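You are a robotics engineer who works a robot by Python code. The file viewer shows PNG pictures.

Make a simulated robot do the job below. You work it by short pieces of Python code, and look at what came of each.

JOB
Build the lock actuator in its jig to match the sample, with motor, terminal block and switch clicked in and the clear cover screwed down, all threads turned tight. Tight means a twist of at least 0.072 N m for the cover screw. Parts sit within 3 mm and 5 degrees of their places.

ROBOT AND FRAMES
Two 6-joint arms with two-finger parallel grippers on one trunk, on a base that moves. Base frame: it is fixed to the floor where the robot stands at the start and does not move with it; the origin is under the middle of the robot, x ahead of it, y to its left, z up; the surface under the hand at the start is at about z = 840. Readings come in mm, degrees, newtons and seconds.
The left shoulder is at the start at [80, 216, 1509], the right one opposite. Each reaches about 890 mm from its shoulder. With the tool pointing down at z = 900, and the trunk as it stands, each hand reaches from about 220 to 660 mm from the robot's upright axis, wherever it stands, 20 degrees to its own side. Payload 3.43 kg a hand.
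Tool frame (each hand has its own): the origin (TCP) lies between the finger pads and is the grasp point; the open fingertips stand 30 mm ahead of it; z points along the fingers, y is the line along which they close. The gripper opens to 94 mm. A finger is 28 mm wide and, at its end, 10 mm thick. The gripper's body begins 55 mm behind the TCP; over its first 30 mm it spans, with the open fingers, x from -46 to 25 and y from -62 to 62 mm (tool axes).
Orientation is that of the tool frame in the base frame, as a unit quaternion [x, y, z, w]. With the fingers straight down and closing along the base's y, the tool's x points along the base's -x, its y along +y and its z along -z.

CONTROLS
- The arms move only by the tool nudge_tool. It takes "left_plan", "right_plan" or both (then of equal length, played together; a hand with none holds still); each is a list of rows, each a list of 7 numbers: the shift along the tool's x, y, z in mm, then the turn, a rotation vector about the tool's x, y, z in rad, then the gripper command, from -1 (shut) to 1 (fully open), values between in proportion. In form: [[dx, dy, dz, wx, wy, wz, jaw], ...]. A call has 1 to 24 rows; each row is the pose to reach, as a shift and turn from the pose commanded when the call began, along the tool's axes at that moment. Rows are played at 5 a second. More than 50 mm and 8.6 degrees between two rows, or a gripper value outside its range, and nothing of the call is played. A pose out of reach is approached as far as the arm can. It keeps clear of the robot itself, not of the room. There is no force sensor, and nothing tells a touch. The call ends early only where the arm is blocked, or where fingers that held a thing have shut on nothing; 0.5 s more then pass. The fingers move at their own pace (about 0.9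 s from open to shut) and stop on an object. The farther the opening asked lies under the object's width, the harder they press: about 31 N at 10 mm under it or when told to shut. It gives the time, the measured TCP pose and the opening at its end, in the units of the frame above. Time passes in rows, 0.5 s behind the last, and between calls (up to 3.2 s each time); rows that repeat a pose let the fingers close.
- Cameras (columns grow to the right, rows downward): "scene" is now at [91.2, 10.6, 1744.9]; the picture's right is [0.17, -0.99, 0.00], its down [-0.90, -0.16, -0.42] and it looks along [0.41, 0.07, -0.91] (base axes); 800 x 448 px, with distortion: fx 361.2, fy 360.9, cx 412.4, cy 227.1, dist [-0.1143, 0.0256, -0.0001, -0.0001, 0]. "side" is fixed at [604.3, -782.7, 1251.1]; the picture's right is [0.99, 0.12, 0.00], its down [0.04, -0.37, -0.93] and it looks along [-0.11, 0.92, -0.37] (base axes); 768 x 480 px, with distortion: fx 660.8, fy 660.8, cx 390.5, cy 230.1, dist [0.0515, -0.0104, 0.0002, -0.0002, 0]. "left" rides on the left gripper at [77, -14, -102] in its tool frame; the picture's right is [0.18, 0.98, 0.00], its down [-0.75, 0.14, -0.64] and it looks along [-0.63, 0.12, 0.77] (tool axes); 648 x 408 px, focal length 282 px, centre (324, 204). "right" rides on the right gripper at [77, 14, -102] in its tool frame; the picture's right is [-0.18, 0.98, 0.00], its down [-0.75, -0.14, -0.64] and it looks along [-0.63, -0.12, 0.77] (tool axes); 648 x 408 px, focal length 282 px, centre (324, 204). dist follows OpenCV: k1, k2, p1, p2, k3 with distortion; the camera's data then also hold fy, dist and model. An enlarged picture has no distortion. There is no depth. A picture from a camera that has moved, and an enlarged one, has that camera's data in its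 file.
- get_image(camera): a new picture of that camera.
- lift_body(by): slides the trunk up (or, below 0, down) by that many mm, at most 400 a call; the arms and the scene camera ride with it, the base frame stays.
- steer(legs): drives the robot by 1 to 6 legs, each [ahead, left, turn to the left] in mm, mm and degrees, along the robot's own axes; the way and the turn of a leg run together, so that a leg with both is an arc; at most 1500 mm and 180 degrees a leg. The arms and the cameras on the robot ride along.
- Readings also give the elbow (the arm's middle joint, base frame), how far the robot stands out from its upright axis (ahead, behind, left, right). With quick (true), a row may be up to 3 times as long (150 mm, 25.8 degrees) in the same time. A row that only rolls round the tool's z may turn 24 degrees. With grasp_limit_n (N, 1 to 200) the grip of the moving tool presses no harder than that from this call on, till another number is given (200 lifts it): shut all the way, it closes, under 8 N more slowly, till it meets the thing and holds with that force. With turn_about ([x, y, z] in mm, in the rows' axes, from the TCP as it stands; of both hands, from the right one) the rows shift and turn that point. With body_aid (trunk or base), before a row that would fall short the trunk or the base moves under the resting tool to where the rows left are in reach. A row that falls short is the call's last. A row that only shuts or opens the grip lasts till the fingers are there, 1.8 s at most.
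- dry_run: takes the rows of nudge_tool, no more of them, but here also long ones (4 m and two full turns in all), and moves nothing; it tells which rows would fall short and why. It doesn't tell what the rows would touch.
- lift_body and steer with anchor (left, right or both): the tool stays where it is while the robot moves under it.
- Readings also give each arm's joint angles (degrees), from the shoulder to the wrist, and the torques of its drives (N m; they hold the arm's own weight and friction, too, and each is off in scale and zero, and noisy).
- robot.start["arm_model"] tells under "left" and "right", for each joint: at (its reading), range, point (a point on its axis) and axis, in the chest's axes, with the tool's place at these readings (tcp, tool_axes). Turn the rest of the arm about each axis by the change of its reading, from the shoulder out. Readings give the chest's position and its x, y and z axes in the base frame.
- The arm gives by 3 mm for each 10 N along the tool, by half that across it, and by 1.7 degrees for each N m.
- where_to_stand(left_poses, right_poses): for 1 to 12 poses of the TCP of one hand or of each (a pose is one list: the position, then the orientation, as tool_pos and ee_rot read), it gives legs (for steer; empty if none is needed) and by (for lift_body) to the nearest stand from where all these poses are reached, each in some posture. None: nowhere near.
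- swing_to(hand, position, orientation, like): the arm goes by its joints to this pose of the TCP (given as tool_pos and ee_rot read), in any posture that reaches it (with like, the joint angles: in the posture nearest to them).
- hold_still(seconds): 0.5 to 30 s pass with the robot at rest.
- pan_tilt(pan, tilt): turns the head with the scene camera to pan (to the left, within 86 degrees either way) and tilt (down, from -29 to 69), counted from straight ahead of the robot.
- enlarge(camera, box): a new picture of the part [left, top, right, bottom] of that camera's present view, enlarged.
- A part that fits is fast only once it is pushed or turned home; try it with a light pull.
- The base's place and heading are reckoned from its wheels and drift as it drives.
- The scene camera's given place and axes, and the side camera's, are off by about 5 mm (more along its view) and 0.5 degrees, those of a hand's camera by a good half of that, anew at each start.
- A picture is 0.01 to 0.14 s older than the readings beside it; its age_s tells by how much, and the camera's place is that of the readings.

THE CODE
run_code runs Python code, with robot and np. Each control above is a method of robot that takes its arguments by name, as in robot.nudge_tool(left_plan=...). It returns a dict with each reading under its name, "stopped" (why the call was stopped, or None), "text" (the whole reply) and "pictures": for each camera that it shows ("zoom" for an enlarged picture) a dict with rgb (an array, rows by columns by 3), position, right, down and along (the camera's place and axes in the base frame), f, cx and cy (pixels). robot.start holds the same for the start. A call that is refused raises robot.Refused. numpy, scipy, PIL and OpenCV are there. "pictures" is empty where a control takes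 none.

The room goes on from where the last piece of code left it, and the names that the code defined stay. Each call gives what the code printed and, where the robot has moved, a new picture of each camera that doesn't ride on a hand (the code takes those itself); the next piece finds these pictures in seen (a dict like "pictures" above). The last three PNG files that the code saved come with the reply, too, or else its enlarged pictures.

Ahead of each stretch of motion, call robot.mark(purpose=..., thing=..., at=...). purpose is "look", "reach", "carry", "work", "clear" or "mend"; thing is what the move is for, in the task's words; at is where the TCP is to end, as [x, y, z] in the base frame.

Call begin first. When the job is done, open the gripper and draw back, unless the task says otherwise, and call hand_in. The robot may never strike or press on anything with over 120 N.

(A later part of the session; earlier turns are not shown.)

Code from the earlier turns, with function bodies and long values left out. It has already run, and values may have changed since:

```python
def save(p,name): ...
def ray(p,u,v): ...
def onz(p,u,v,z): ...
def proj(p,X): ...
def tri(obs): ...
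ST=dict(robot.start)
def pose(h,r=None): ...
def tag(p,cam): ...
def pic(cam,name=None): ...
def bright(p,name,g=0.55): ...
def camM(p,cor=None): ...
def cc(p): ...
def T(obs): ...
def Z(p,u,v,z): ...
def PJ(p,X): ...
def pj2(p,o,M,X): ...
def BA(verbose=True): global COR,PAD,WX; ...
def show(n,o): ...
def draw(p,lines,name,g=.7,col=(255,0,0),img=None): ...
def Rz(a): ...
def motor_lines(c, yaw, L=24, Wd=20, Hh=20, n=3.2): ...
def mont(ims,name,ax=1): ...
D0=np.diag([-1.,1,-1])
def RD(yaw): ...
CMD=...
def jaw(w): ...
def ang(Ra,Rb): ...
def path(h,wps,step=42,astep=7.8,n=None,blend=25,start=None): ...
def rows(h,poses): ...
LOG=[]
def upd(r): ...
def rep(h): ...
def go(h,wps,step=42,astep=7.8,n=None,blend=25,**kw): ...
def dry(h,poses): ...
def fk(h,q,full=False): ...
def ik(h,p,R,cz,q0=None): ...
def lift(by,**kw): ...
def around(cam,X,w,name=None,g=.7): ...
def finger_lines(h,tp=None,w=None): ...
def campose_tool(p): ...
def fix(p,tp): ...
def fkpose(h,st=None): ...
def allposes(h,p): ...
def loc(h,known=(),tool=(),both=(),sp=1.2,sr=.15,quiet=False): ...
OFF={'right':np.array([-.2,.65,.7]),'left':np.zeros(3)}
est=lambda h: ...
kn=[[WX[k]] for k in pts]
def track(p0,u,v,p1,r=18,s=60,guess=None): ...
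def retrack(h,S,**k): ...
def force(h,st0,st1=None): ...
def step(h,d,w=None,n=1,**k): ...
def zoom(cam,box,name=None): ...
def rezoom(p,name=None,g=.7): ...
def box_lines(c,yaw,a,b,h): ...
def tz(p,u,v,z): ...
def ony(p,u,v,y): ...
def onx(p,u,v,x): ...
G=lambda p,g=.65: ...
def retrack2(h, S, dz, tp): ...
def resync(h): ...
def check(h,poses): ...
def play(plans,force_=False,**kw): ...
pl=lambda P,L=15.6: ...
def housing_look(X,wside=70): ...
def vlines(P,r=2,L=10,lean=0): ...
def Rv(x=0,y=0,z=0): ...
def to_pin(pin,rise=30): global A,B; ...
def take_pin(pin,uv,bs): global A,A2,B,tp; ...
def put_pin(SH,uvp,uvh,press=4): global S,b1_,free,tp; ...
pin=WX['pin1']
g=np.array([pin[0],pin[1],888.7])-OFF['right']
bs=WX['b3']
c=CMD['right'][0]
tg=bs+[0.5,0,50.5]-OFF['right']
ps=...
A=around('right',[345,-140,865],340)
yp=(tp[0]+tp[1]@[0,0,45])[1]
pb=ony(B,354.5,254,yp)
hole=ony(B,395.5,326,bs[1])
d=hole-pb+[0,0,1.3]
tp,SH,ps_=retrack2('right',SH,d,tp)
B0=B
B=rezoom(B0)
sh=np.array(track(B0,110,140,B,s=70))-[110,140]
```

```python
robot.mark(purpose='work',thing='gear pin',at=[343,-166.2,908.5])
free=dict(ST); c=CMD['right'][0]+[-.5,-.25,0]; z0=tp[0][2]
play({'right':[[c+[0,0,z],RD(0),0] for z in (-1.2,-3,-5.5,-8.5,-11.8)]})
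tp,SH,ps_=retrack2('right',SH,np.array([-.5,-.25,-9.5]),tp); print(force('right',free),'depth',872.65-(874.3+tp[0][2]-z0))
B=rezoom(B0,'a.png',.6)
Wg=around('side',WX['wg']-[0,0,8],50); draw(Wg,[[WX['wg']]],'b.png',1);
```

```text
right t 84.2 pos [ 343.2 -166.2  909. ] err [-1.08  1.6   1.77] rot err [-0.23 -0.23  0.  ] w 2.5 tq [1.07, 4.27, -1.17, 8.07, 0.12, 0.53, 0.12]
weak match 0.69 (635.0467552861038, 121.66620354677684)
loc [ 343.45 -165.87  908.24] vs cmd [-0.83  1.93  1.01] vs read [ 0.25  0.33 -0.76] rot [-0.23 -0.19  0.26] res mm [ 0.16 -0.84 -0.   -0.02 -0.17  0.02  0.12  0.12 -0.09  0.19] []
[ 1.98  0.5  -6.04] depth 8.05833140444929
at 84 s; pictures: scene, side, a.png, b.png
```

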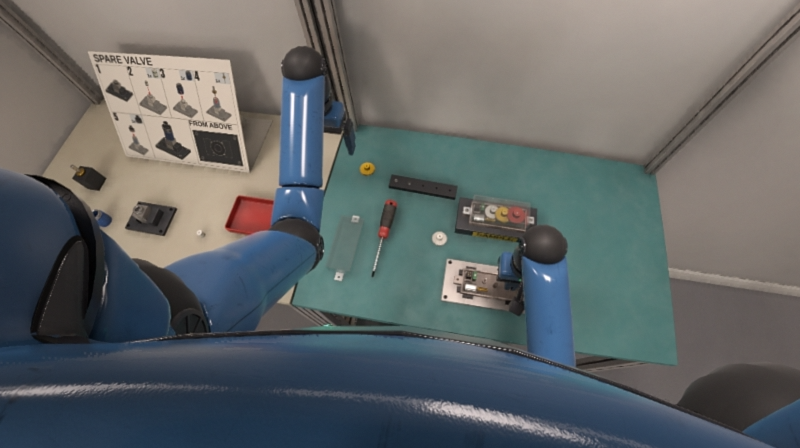

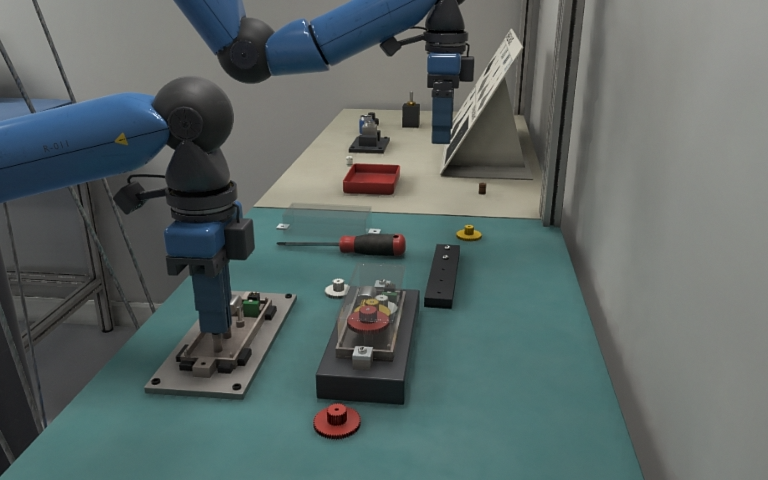

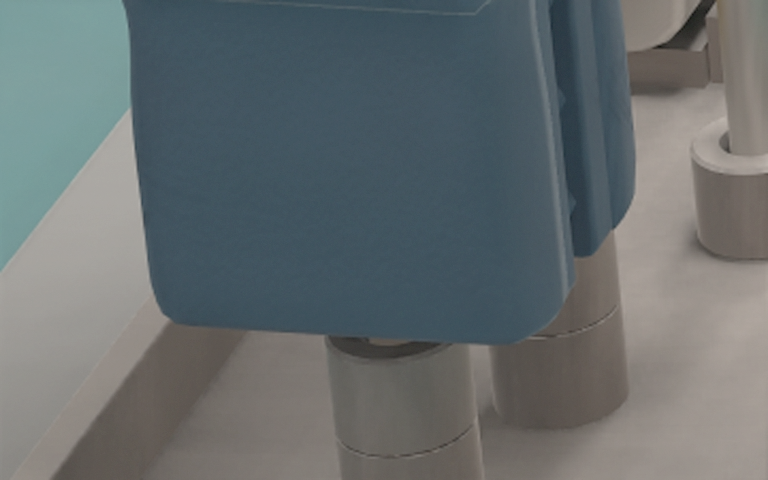

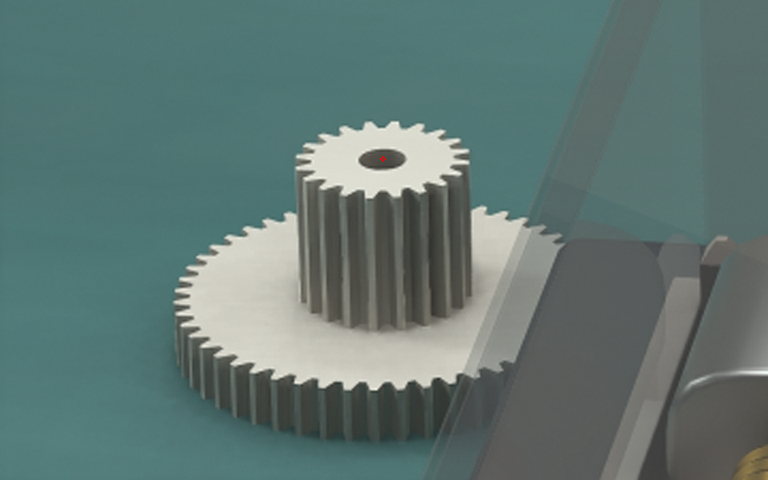

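```python
robot.mark(purpose='clear',thing='gear pin',at=[343,-166,940])
c=CMD['right'][0]+[0,0,1.3]
play({'right':[[c,RD(0),0],[c,RD(0),15]]},quiet=True)
gr=WX['wg']; OFF['right']=np.array([.2,1.6,.3])
robot.mark(purpose='reach',thing='white gear',at=[float(gr[0]),float(gr[1]),878])
go('right',[(c+[0,0,32],None,None),([gr[0],gr[1]-1.6,932],None,28),(np.array([gr[0],gr[1],891])-OFF['right'],None,28)],step=36,blend=16)
circ=lambda P,r,z=0:[P+[r*np.cos(a),r*np.sin(a),z] for a in np.linspace(0,2*np.pi,60)]
A=around('right',gr+[0,0,-6],150); B=around('side',gr,80)
mont([draw(fix(A,est('right')),[[gr],circ(gr,8),circ(gr,18.5,-12.5)],None,1),draw(B,finger_lines('right',est('right'))+[[gr]],None)],'a.png')
Hs=around('side',[343,-135,875],90); Hc=around('scene',[343,-135,875],70)
mont([draw(Hs,[[WX[k]+[0,0,18]] for k in('b1','b2','b3')],None),draw(Hc,[[WX[k]+[0,0,18]] for k in('b1','b2','b3')],None)],'b.png')
```

```text
right t 87.8 pos [445.6   9.9 891.1] err [0.83 3.37 0.4 ] rot err [-0.23 -0.34  0.  ] w 28.7 tq [1.57, 10.86, -0.45, 10.16, 0.13, 0.01, 0.08]
at 88 s; pictures: scene, side, a.png, b.png
```

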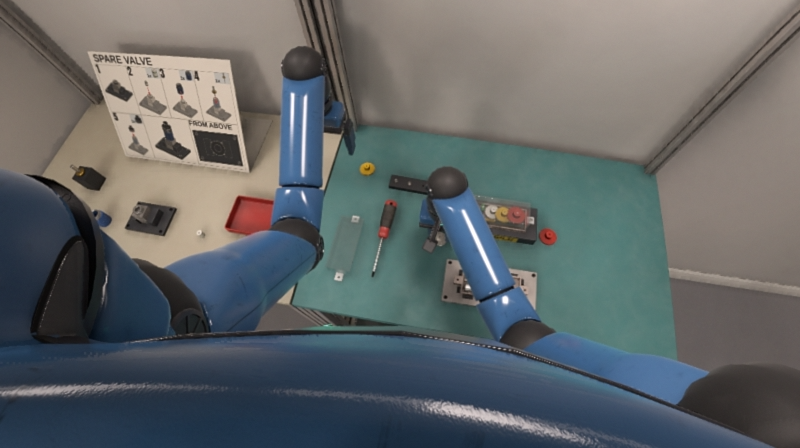

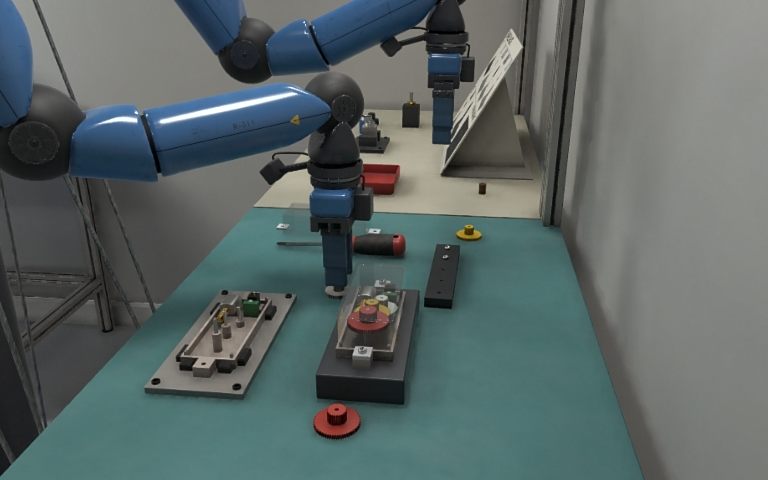

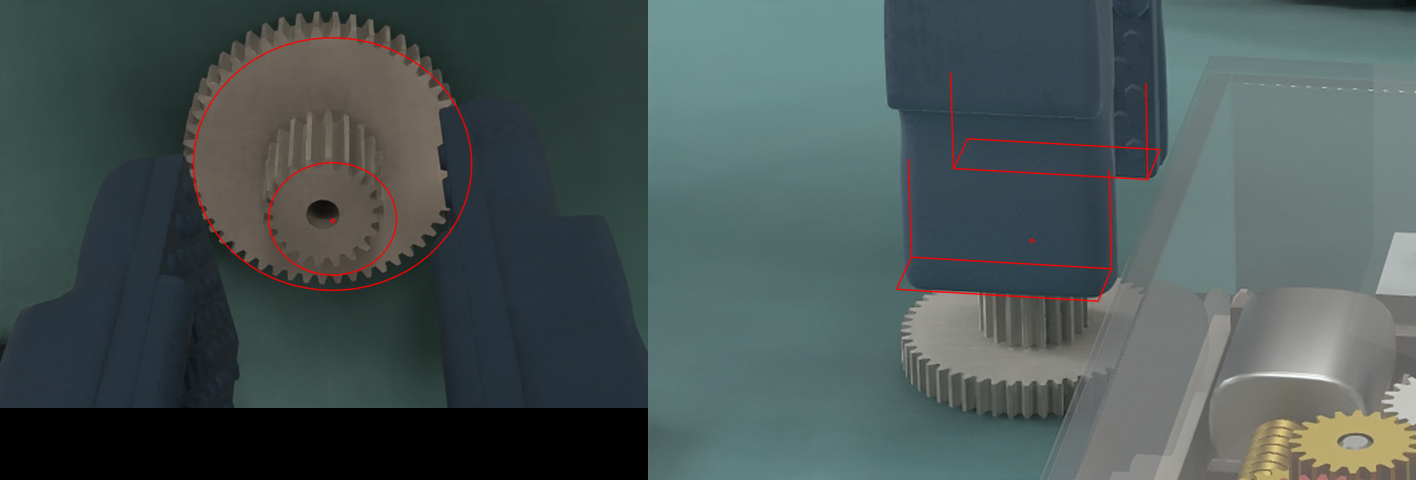

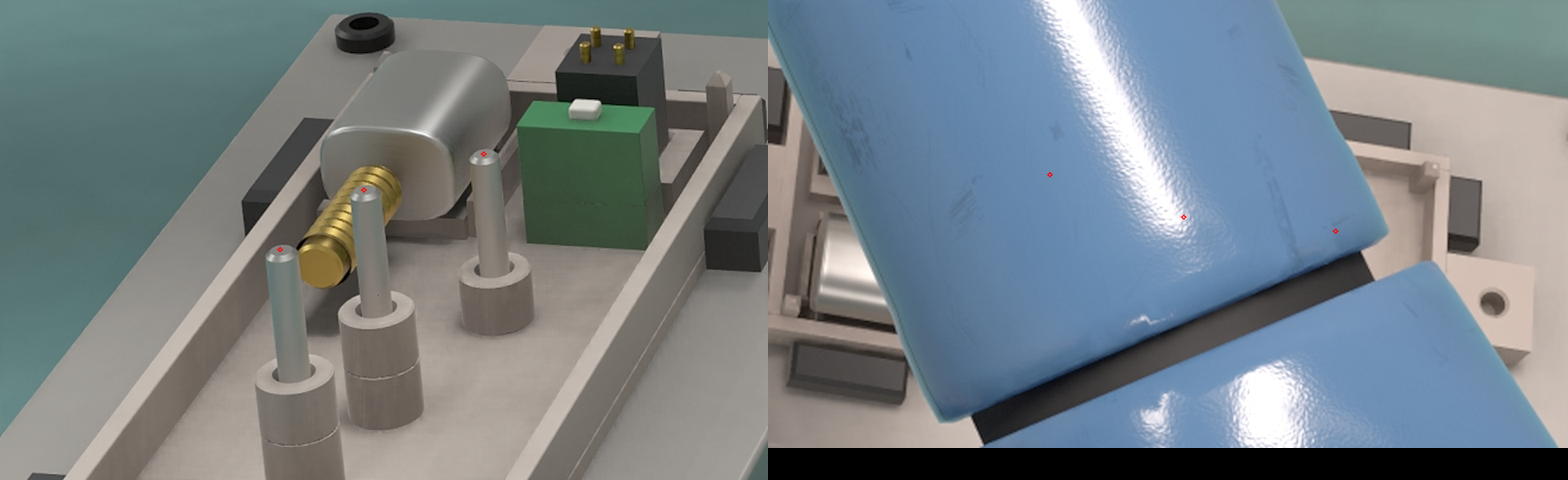

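```python
tp=loc('right',[(A,323,214,gr)],[(B,1150-648,178,[-13.84,14.35+.93,30])])
OFF['right']=.7*(tp[0]-CMD['right'][0])+.3*np.array([.2,1.6,.5])
g=np.array([gr[0],gr[1],877.7])-OFF['right']
play({'right':[[g+[0,0,7],RD(0),25],[g,RD(0),22],[g,RD(0),0]]})
Ag=around('right',gr,130); Bg=rezoom(B)
bs=WX['b1']; ptop=bs+[0,0,18]
robot.mark(purpose='carry',thing='white gear',at=[float(bs[0]),float(bs[1]),float(bs[2]+37.7)])
OFF['right']=np.array([-.5,1.4,0]); tg=ptop+[0,0,37.7+12]-OFF['right']; c=CMD['right'][0]
go('right',[([c[0],c[1],936],None,None),([tg[0],tg[1],940],None,None),(tg,None,None)],step=34,blend=18)
A=around('right',[345,-120,865],330); B=around('side',ptop+[0,0,8],70); A2=rezoom(Ag)
draw(fix(A,est('right')),kn+[[WX['btn']],[WX['bp1']],[WX['bp2']]],'a.png');draw(B,[[ptop],circ(ptop,18.65,12),circ(ptop,18.65,17)],'b.png',.8); mont([G(Ag),G(A2)],'c.png')
```

```text
loc [445.56   9.13 890.54] vs cmd [ 0.8   2.6  -0.16] vs read [-0.04 -0.77 -0.56] rot [-0.25 -0.33  0.02] res mm [ 0.16  0.48  0.52 -0.19] []
right t 89.0 pos [445.2   7.1 879.2] err [0.85 1.27 1.54] rot err [-0.34 -0.34  0.  ] w 12.3 tq [0.66, 10.47, -0.7, 10.17, 0.08, 0.07, 0.11]
right t 91.2 pos [ 348.4 -110.2  927.2] err [-1.03  2.17  1.79] rot err [-0.34 -0.23  0.  ] w 12.3 tq [1.09, 4.95, -1.16, 10.25, 0.11, 0.1, 0.05]
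at 91 s; pictures: scene, side, a.png, b.png, c.png
```

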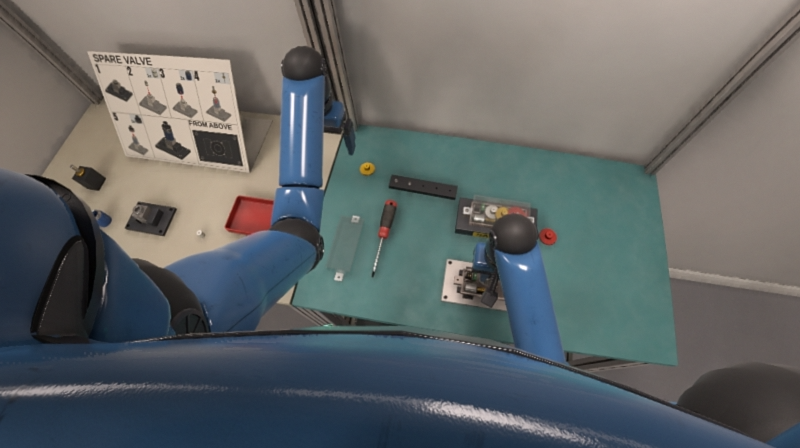

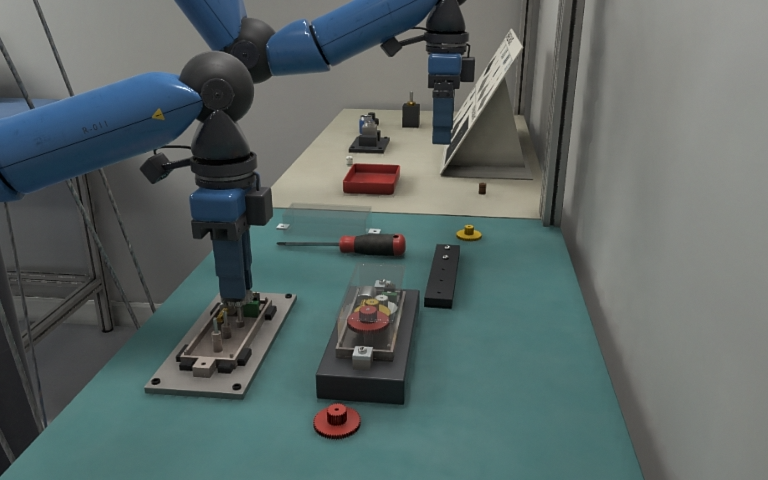

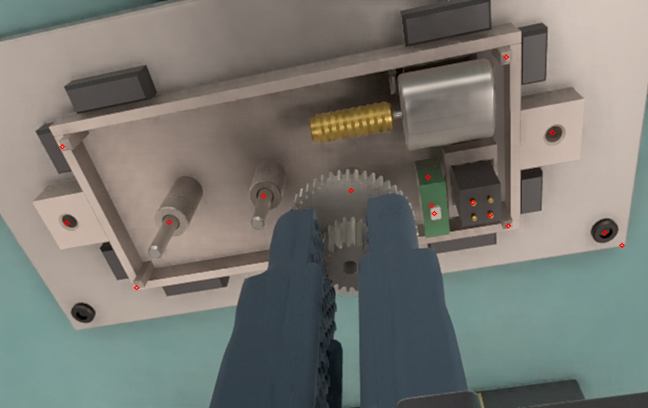

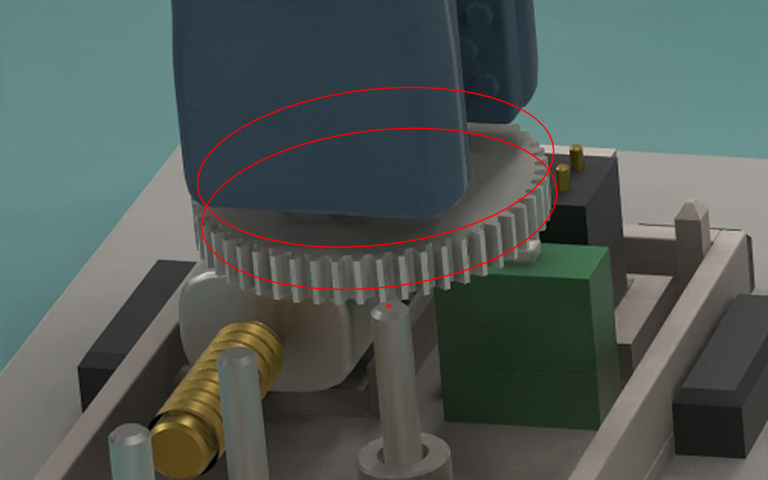

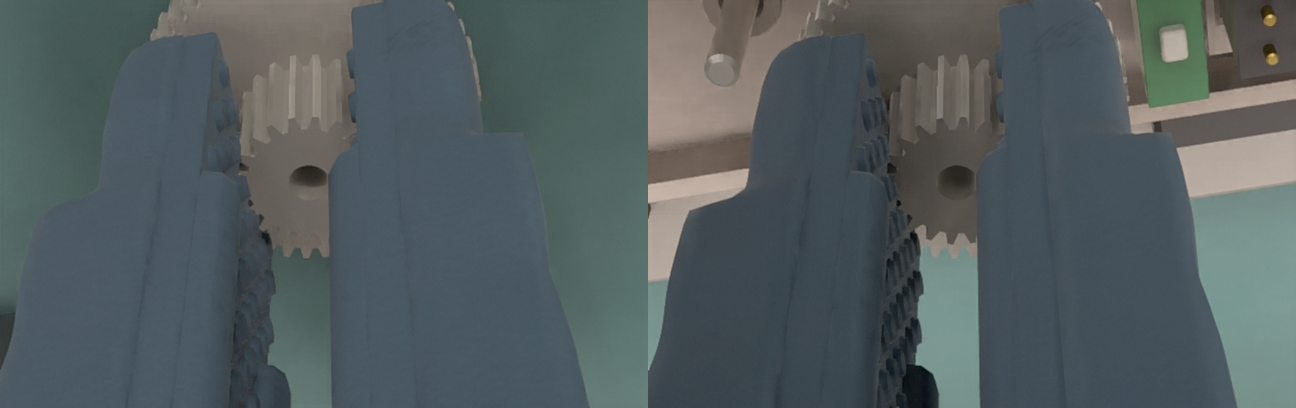

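```python
SH=dict(known=[(A,554,133,WX['earL']),(A,68.5,221,WX['earR']),(A,435,212,WX['btn']),(A,64,145,WX['postNR']),(A,474,201.5,WX['bp1']),(A,139,285,WX['postFR'])])
tp=loc('right',**SH)
Af=fix(A2,tp)
for z in (902.8,903.4,904): print(Z(Af,308,182,z))
gc=Z(Af,308,182,903.4); print('pin top',Z(B,390,308.5,875.7),'pin2',Z(B,237.5,355,883.8),Z(Af,74,69,883.8))
gb_=gc+tp[1]@[0,0,17.5]
draw(B,[circ(gb_,18.65),circ(gb_,18.65,5)],'b.png',.8);
```

```text
loc [ 348.63 -111.08  925.84] vs cmd [-0.8   1.28  0.43] vs read [ 0.23 -0.88 -1.36] rot [-0.34 -0.27  0.03] res mm [-0.04 -0.27  0.15 -0.09  0.07  0.15  0.12 -0.01 -0.1   0.05 -0.27  0.12] []
[ 349.65 -111.55  902.8 ]
[ 349.27 -111.47  903.4 ]
[ 348.89 -111.4   904.  ]
pin top [ 349.3  -111.54  875.7 ] pin2 [ 342.48 -137.84  883.8 ] [ 342.04 -136.99  883.8 ]
at 91 s; pictures: b.png
```

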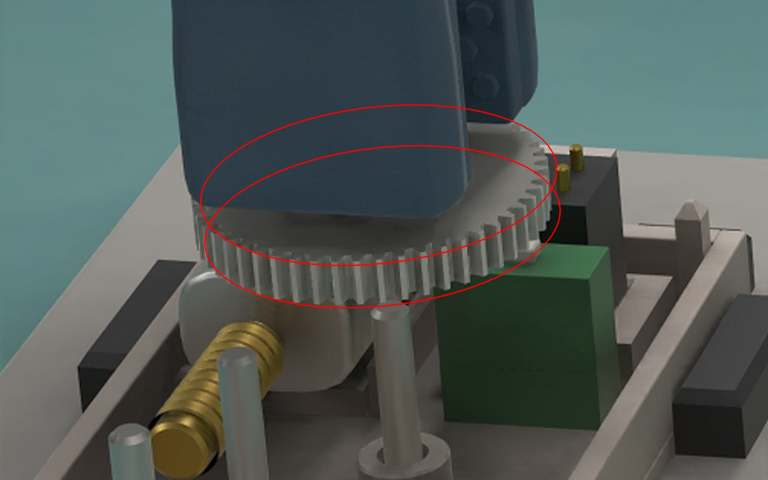

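```python
gear_t=tp[1].T@(np.array([348.45,-111.45,886.3])-tp[0]); print(gear_t)
d=np.array([.55,.4,-9.2]); step('right',d,n=2)
tp,SH,ps_=retrack2('right',SH,d,tp); B0=B; B=rezoom(B0); gb_=tp[0]+tp[1]@gear_t; print(gb_)
draw(B,[circ(gb_,18.65),circ(gb_,18.65,5)],'b.png',.8);
```

```text
[ 0.36 -0.13 39.54]
right t 92.0 pos [ 349.5 -111.2  916.2] err [-0.48  0.77 -0.01] rot err [-0.23 -0.34  0.  ] w 12.3 tq [1.16, 4.58, -1.03, 9.82, 0.11, 0.02, 0.03]
loc [ 349.55 -110.54  916.07] vs cmd [-0.43  1.43 -0.14] vs read [ 0.05  0.66 -0.13] rot [-0.24 -0.37  0.09] res mm [-0.03 -0.23  0.16 -0.18  0.09  0.09  0.06  0.08 -0.05  0.01 -0.25  0.19] []
[ 349.44 -110.84  876.53]
at 92 s; pictures: scene, side, b.png
```

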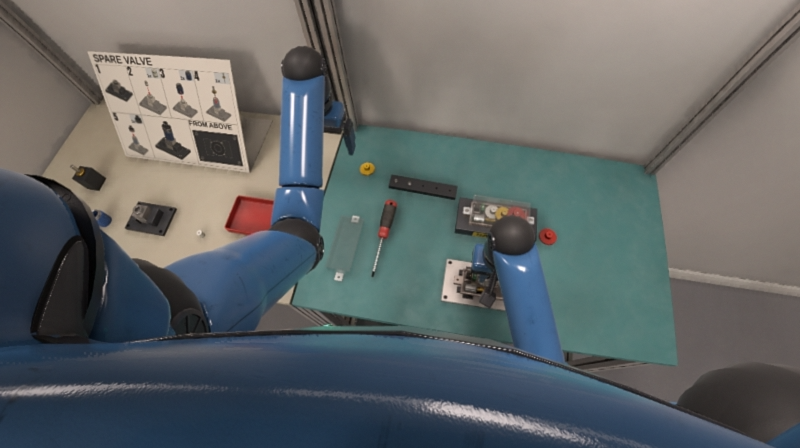

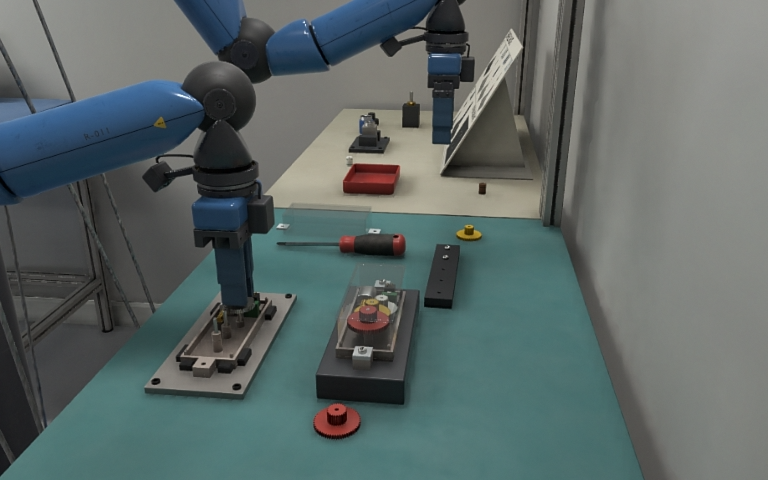

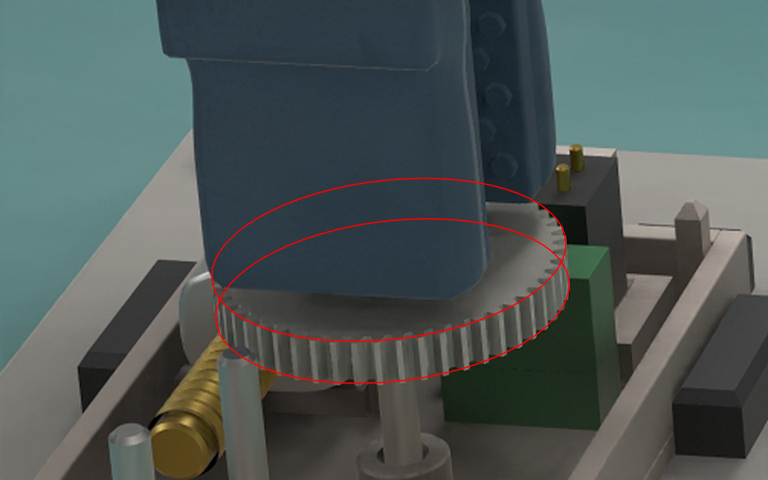

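```python
free=dict(ST); c=CMD['right'][0]+[-.2,-.1,0]
play({'right':[[c+[0,0,z],RD(0),0] for z in (-1.5,-3.2,-5.2)]})
tp,SH,ps_=retrack2('right',SH,np.array([0,0,-5.]),tp); gb_=tp[0]+tp[1]@gear_t; f=force('right',free); print(gb_,f)
if gb_[2]<873 and f[2]>-6:
    dz=857.9-gb_[2]
    step('right',[0,0,dz],n=5)
    tp,SH,ps_=retrack2('right',SH,np.array([0,0,dz]),tp); gb_=tp[0]+tp[1]@gear_t; print(gb_,force('right',free))
B=rezoom(B0); draw(B,[circ(gb_,18.65),circ(gb_,18.65,5)],'b.png',.8); A2=around('right',bs+[-5,0,8],170,'a.png')
```

```text
right t 93.0 pos [ 350.2 -110.9  911.9] err [0.42 1.17 0.89] rot err [-0.23 -0.34  0.  ] w 12.3 tq [1.6, 5.46, -0.49, 9.12, 0.09, 0.05, 0.06]
loc [ 349.59 -110.5   910.76] vs cmd [-0.18  1.57 -0.25] vs read [-0.61  0.4  -1.14] rot [-0.23 -0.36  0.12] res mm [-0.01 -0.22  0.22 -0.26  0.07  0.19  0.03  0.11 -0.08 -0.09 -0.24  0.2 ] []
[ 349.48 -110.79  871.22] [ 0.54 -0.08 -1.32]
right t 94.5 pos [ 349.6 -109.6  899. ] err [-0.18  2.47  1.31] rot err [-0.34 -0.23  0.  ] w 12.3 tq [1.39, 4.53, -0.8, 10.54, 0.19, 0.14, 0.04]
loc [ 349.8  -110.72  898.51] vs cmd [0.02 1.35 0.82] vs read [ 0.2  -1.12 -0.49] rot [-0.34 -0.25  0.16] res mm [ 0.08 -0.18  0.25 -0.42  0.02  0.19  0.01  0.21 -0.17 -0.14 -0.22  0.24] []
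[ 349.61 -111.09  858.97] [0.25 0.39 1.34]
at 94 s; pictures: scene, side, b.png, a.png
```

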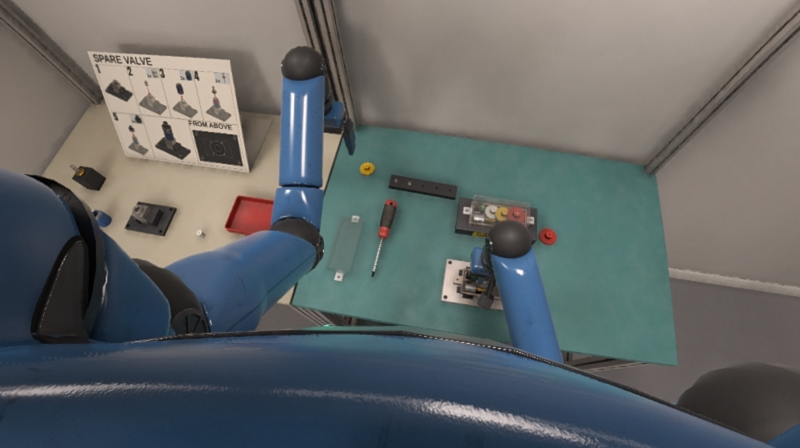

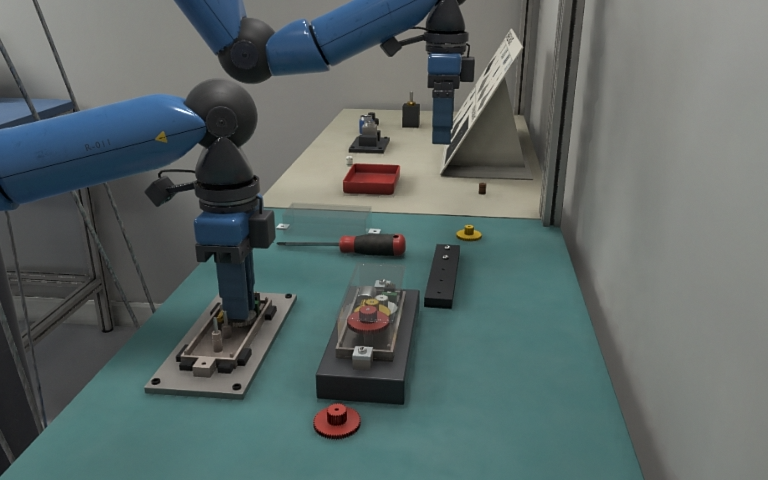

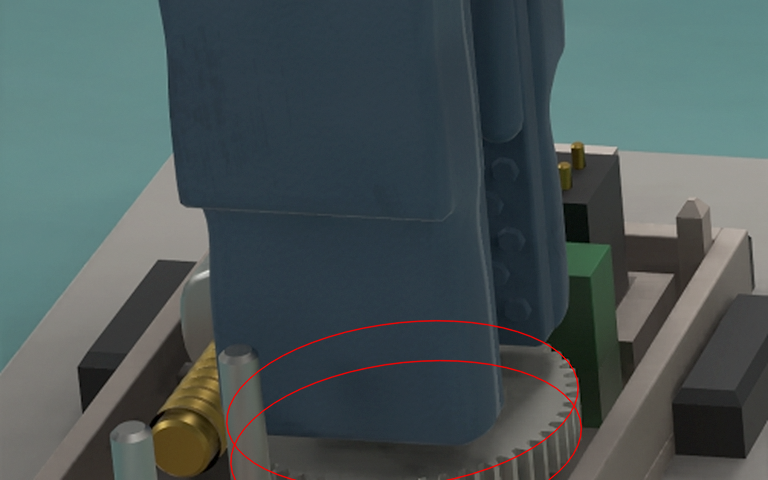

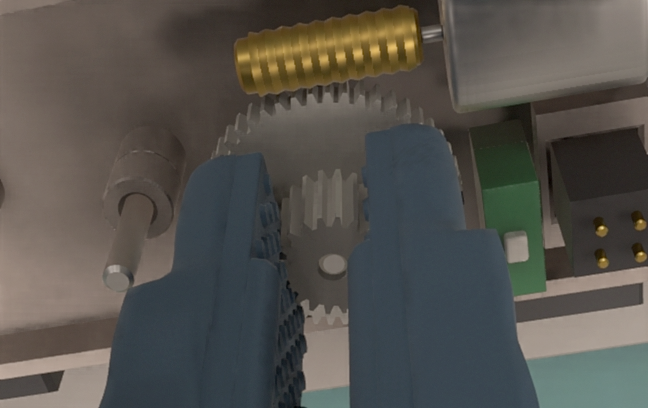

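```python
c=CMD['right'][0]+[0,0,-2.0]
play({'right':[[c,RD(0),0],[c,RD(0),18]]},quiet=True)
resync('left'); CMD['left'][1]=D0.copy(); CMD['left'][0]=np.array([568.3,290.4,1021.5])
gy=WX['yg']; gr=WX['rg']
robot.mark(purpose='reach',thing='yellow gear',at=[float(gy[0]),float(gy[1]),878])
N=16
pr=path('right',[(c+[0,0,42],None,None),([400,-235,962],RD(-55),32),([gr[0],gr[1]-6,962],RD(-90),32)],step=30,blend=16,n=N)
pl_=path('left',[([gy[0],gy[1],935],RD(0),30),([gy[0],gy[1],895],None,30)],step=30,n=N)
play({'right':pr,'left':pl_})
A=around('left',gy+[0,0,-6],170); B=around('side',gy,70); allposes('left',A)
mont([draw(fix(A,est('left')),[[gy],circ(gy,7.4),circ(gy,20.5,-13)],None,1),draw(B,finger_lines('left',est('left'))+[[gy]],None)],'a.png')
Hs=rezoom(Hs); Hc=rezoom(Hc)
mont([draw(Hs,[[WX[k]+[0,0,18]] for k in('b1','b2','b3')],None),draw(Hc,[[WX[k]+[0,0,18]] for k in('b1','b2','b3')],None)],'b.png')
```

```text
resync [ 567.58  292.26 1021.11]
right t 99.2 pos [ 496.1 -268.6  964.2] err [-0.07  0.62  2.2 ] rot err [ 0.08 -0.08  0.16] w 30.1 tq [1.02, 10.34, -0.96, 9.84, 0.1, 0.12, 0.03]
left t 99.2 pos [618.  232.1 896.7] err [-0.44  0.19  1.7 ] rot err [ 0.11 -0.23  0.  ] w 30.0 tq [-0.04, 16.13, -0.06, 7.85, 0.1, -0.07, -0.06]
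  cmd [618.44 231.91 895.  ] [0. 0. 0.]
  read [618.  232.1 896.7] [ 0.11 -0.23  0.  ]
  cam [618.44 232.07 897.33] [ 0.1  -0.2   0.06]
  fk [618.94 232.86 897.41] [ 0.01 -0.21 -0.  ]
at 99 s; pictures: scene, side, a.png, b.png
```

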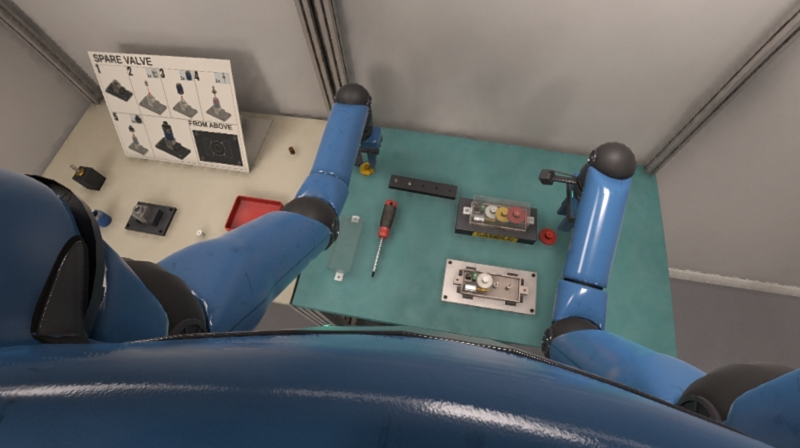

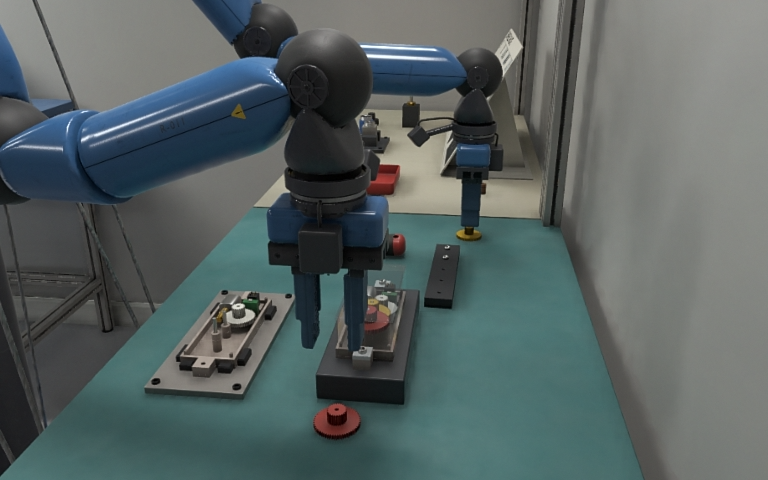

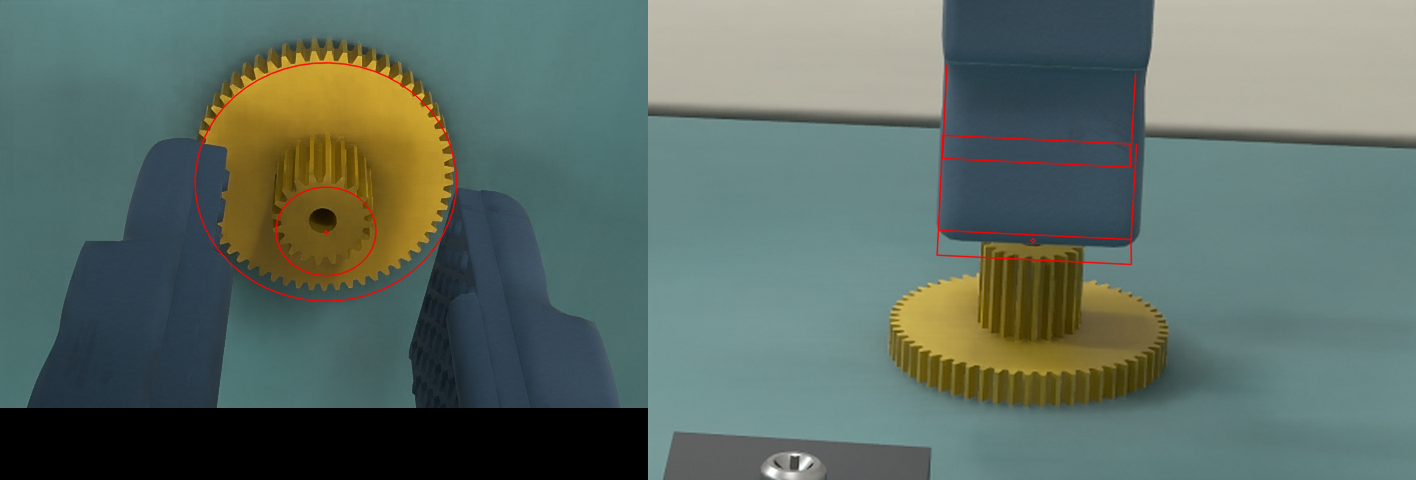

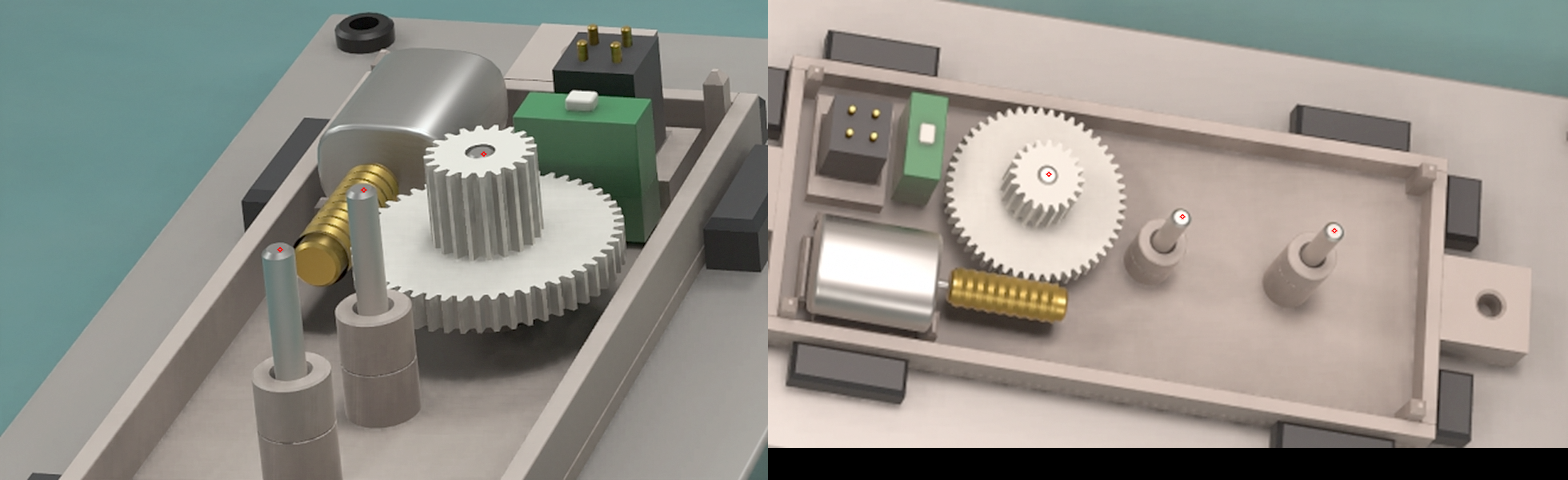

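```python
Ay,By=A,B
s1=around('side',[355,-86,862],48); s2=around('scene',[352,-84,865],36)
sl=box_lines(np.array([354.7,-85.6,868.2]),0,18,7.6,18)
draw(s1,sl+[[WX['postFL']],[WX['bp1']],[WX['bp2']]],'a.png'); draw(s2,sl+[[WX['postFL']],[WX['bp1']],[WX['bp2']]],'b.png');
```

```text
at 99 s; pictures: a.png, b.png
```

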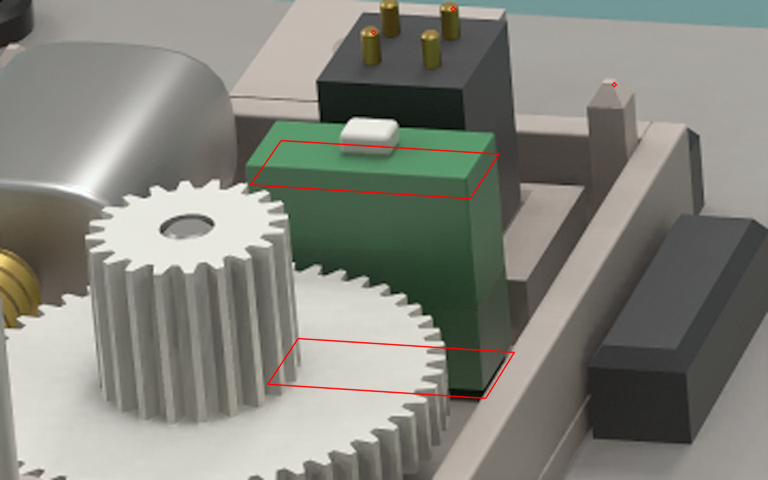

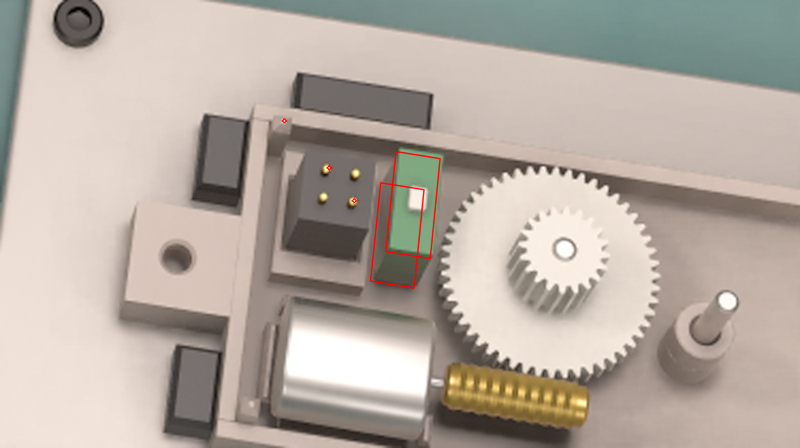

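```python
print([ (l[1]['t'],l[1]['right_width'],l[1]['right_tool_pos']) for l in LOG[-3:]])
A,B=Ay,By; gy=WX['yg']
tp=loc('left',[(A,323,220.5,gy)],[(B,1039-648,243,[0,-21,30])])
OFF['left']=.8*(tp[0]-CMD['left'][0])+.2*np.array([0,0,1.5])
g=np.array([gy[0],gy[1],878.3])-OFF['left']
play({'left':[[g+[0,0,11],RD(0),27],[g+[0,0,3],RD(0),24],[g,RD(0),22],[g,RD(0),0]]})
Ag=around('left',gy,130); Bg=rezoom(B)
bs=WX['b2']; ptop=bs+[0,0,18]
robot.mark(purpose='carry',thing='yellow gear',at=[float(bs[0]),float(bs[1]),float(bs[2]+38.3)])
OFF['left']=np.array([-.5,0,1.]); tg=ptop+[0,0,38.3+11]-OFF['left']; c=CMD['left'][0]
go('left',[([c[0],c[1],925],None,None),([520,110,952],RD(-32),None),([tg[0],tg[1],955],RD(-90),None),(tg,None,None)],step=38,blend=20)
A=around('left',[345,-110,865],330); B=around('side',ptop+[0,0,4],80); A2=rezoom(Ag); allposes('left',A)
draw(fix(A,est('left')),kn+[[WX['bp1']],[WX['bp2']]],'a.png');draw(B,[[ptop],circ(ptop,20.3,11),circ(ptop,20.3,16)],'b.png',.8); mont([G(Ag),G(A2)],'c.png')
```

```text
[(94.5, 12.3, [349.6, -109.6, 899.0]), (95.4, 18.1, [349.2, -109.2, 895.5]), (99.2, 30.1, [496.1, -268.6, 964.2])]
loc [619.22 232.34 896.04] vs cmd [0.78 0.43 1.04] vs read [ 1.22  0.24 -0.66] rot [ 0.15 -0.25 -0.03] res mm [ 0.02  0.31  0.19 -0.14] []
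left t 100.6 pos [616.9 232.4 878.1] err [-0.92  0.84  0.93] rot err [ 0.11 -0.11  0.  ] w 12.3 tq [-0.11, 16.95, 0.29, 7.32, 0.16, -0.06, 0.0]
left t 104.3 pos [ 344.7 -136.6  932.1] err [ 2.31  0.63 -0.  ] rot err [-0.16 -0.   -0.  ] w 12.3 tq [0.16, 11.82, -0.06, 8.19, 0.13, -0.15, -0.02]
  cmd [ 342.39 -137.23  932.1 ] [0. 0. 0.]
  read [ 344.7 -136.6  932.1] [-0.16 -0.   -0.  ]
  cam [ 344.19 -137.53  931.95] [-0.02  0.01 -0.01]
  fk [ 345.14 -136.09  931.66] [-0.08 -0.06 -0.  ]
at 104 s; pictures: scene, side, a.png, b.png, c.png
```

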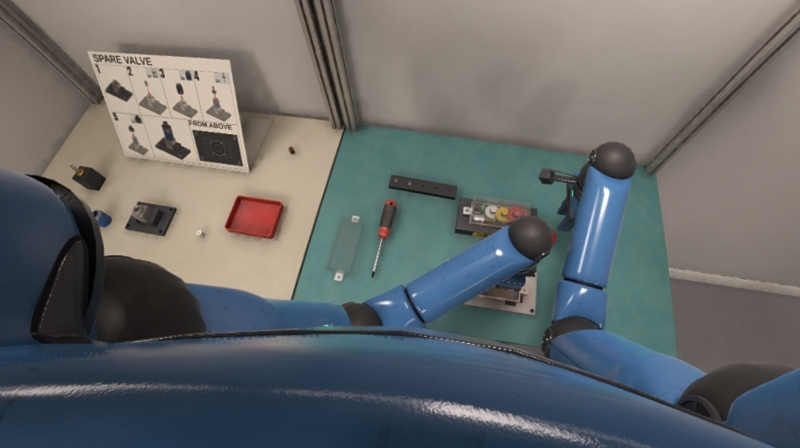

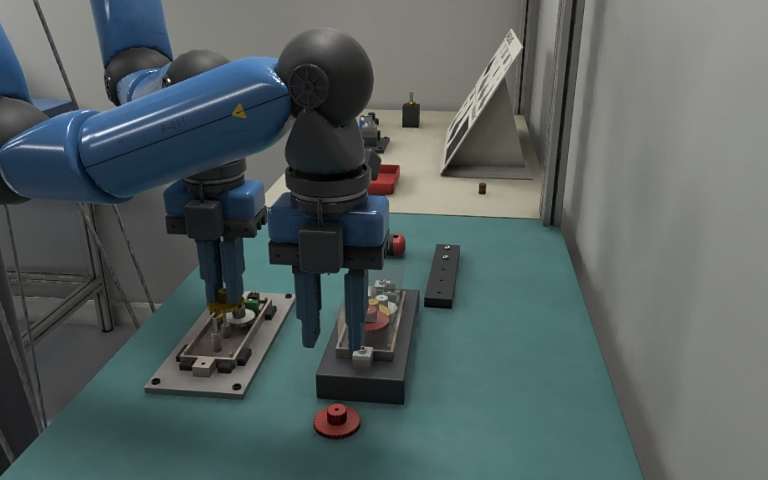

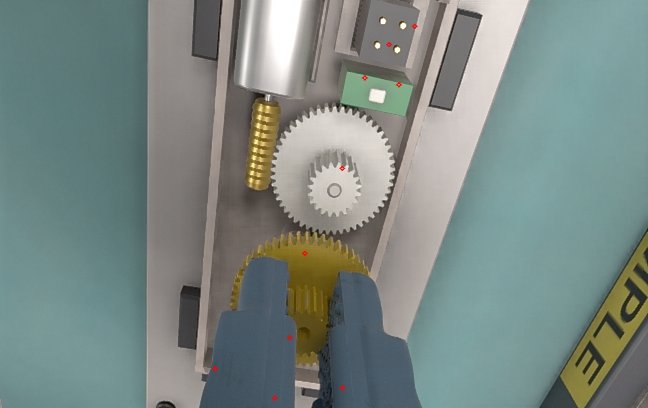

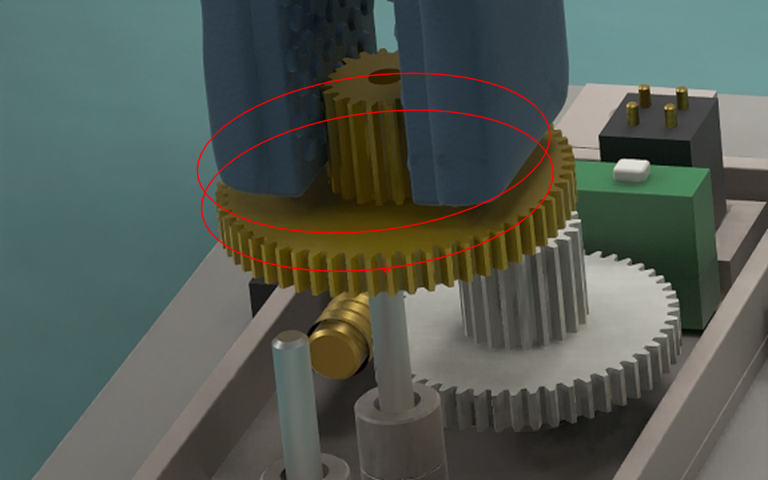

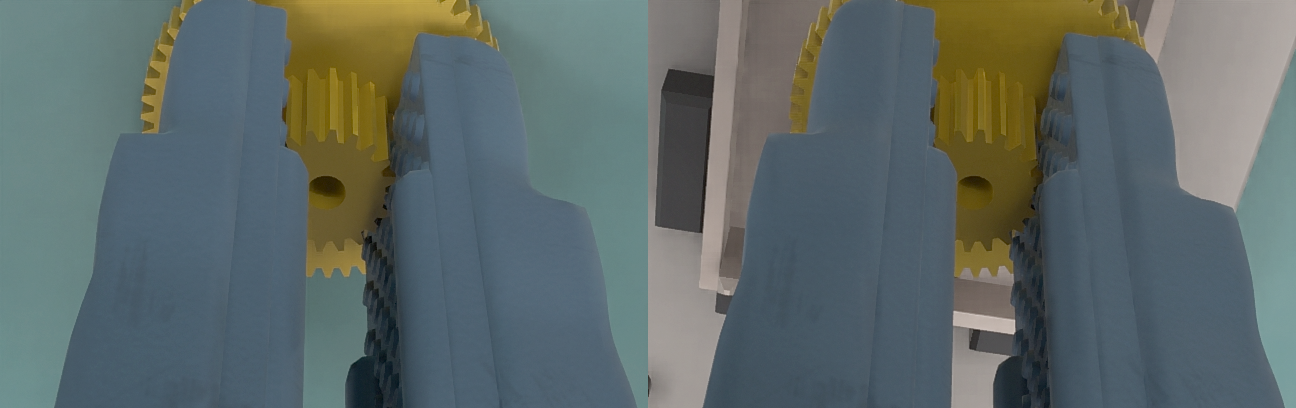

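```python
p1t=show('pin1',[(Hs,480,152.5),(Hc,279.5,175)]); p2t=show('pin2',[(Hs,361.5,188),(Hc,413,217.5)]); p3t=show('pin3',[(Hs,278.5,247.5),(Hc,565.5,231.5)])
p1t=Z(Hs,480,152,875.9); p2t=Z(Hs,361.5,188,883.9); p3t=Z(Hs,278.5,247.5,890.9); print(p1t,p2t,p3t)
SL=dict(known=[(A,334.5,190.5,p1t)],both=[((A,377,45),(B,632,104)),((A,403,25.5),(B,682,88)),((A,377,95.5),(B,631.5,165)),((A2,326,192.5),(B,385,76))])
tp=loc('left',**SL)
gc=T([(fix(A2,tp),326,192.5),(B,385,76)])[0]; gb_=gc+tp[1]@[0,0,18]; gear_t=tp[1].T@(gb_-tp[0]); print(gb_,gear_t)
draw(B,[circ(gb_,20.5),circ(gb_,20.5,5)],'a.png',.8)
btn=T([(fix(A,tp),377,95.5),(B,631.5,165)])[0]; bp1=T([(fix(A,tp),377,45),(B,632,104)])[0]
SL=dict(known=[(A,334.5,190.5,p1t),(A,377,95.5,btn)],tool=[(B,385,76,tp[1].T@(gc-tp[0]))])
def retrack3(h,S,d,tp,s=30,**k):
    new={}; tg_=(tp[0]+d,tp[1]); out={}
    for key in ('known','tool'):
        out[key]=[]
        for p,u,v,X in S.get(key,[]):
            if id(p) not in new: new[id(p)]=rezoom(p)
            q=new[id(p)]; g=PJ(fix(q,tg_),X) if key=='known' else PJ(q,tg_[0]+tg_[1]@np.array(X))
            out[key].append((q,*track(p,u,v,q,guess=g,s=s),X))
    return loc(h,**out,**k),out,list(new.values())
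d=(p2t+[0,0,1.2]-gb_)*[.85,.85,1]; step('left',d,n=2)
tp,SL,ps_=retrack3('left',SL,d,tp); gb_=tp[0]+tp[1]@gear_t; print(gb_,gb_-p2t)
draw(ps_[1],[circ(gb_,20.5),circ(gb_,20.5,5)],'b.png',.8);
```

```text
pin1 [ 348.51 -110.83  875.82] [0.09, 0.09]
pin2 [ 341.56 -137.02  883.88] [0.01, 0.01]
pin3 [ 341.55 -166.07  890.89] [0.07, 0.07]
[ 348.46 -110.92  875.9 ] [ 341.58 -137.04  883.9 ] [ 341.61 -166.03  890.9 ]
loc [ 344.48 -136.2   931.97] vs cmd [ 2.09  1.03 -0.13] vs read [-0.22  0.4  -0.13] rot [-0.16  0.01 -0.  ] res mm [-0.04 -0.01  0.02 -0.   -0.02  0.   -0.01  0.    0.01 -0.    0.01 -0.   -0.01  0.    0.01 -0.   -0.01 -0.  ] [[ 351.24  -74.61  874.74]
 [ 356.32  -69.57  874.83]
 [ 354.61  -85.86  872.  ]
 [ 344.51 -138.19  910.31]]
[ 344.51 -138.24  892.31] [-1.93  0.03 39.66]
left t 105.0 pos [ 339.8 -134.1  925.3] err [-0.11  2.11  0.41] rot err [-0.16 -0.    0.08] w 12.3 tq [-0.12, 11.73, -0.01, 8.19, 0.15, -0.13, 0.02]
loc [ 340.39 -135.06  926.07] vs cmd [0.48 1.15 1.18] vs read [ 0.59 -0.96  0.77] rot [-0.17 -0.01  0.06] res mm [-0.04 -0.01  0.05  0.04 -0.    0.01] []
[ 340.43 -137.11  886.42] [-1.16 -0.07  2.52]
at 105 s; pictures: scene, side, a.png, b.png
```

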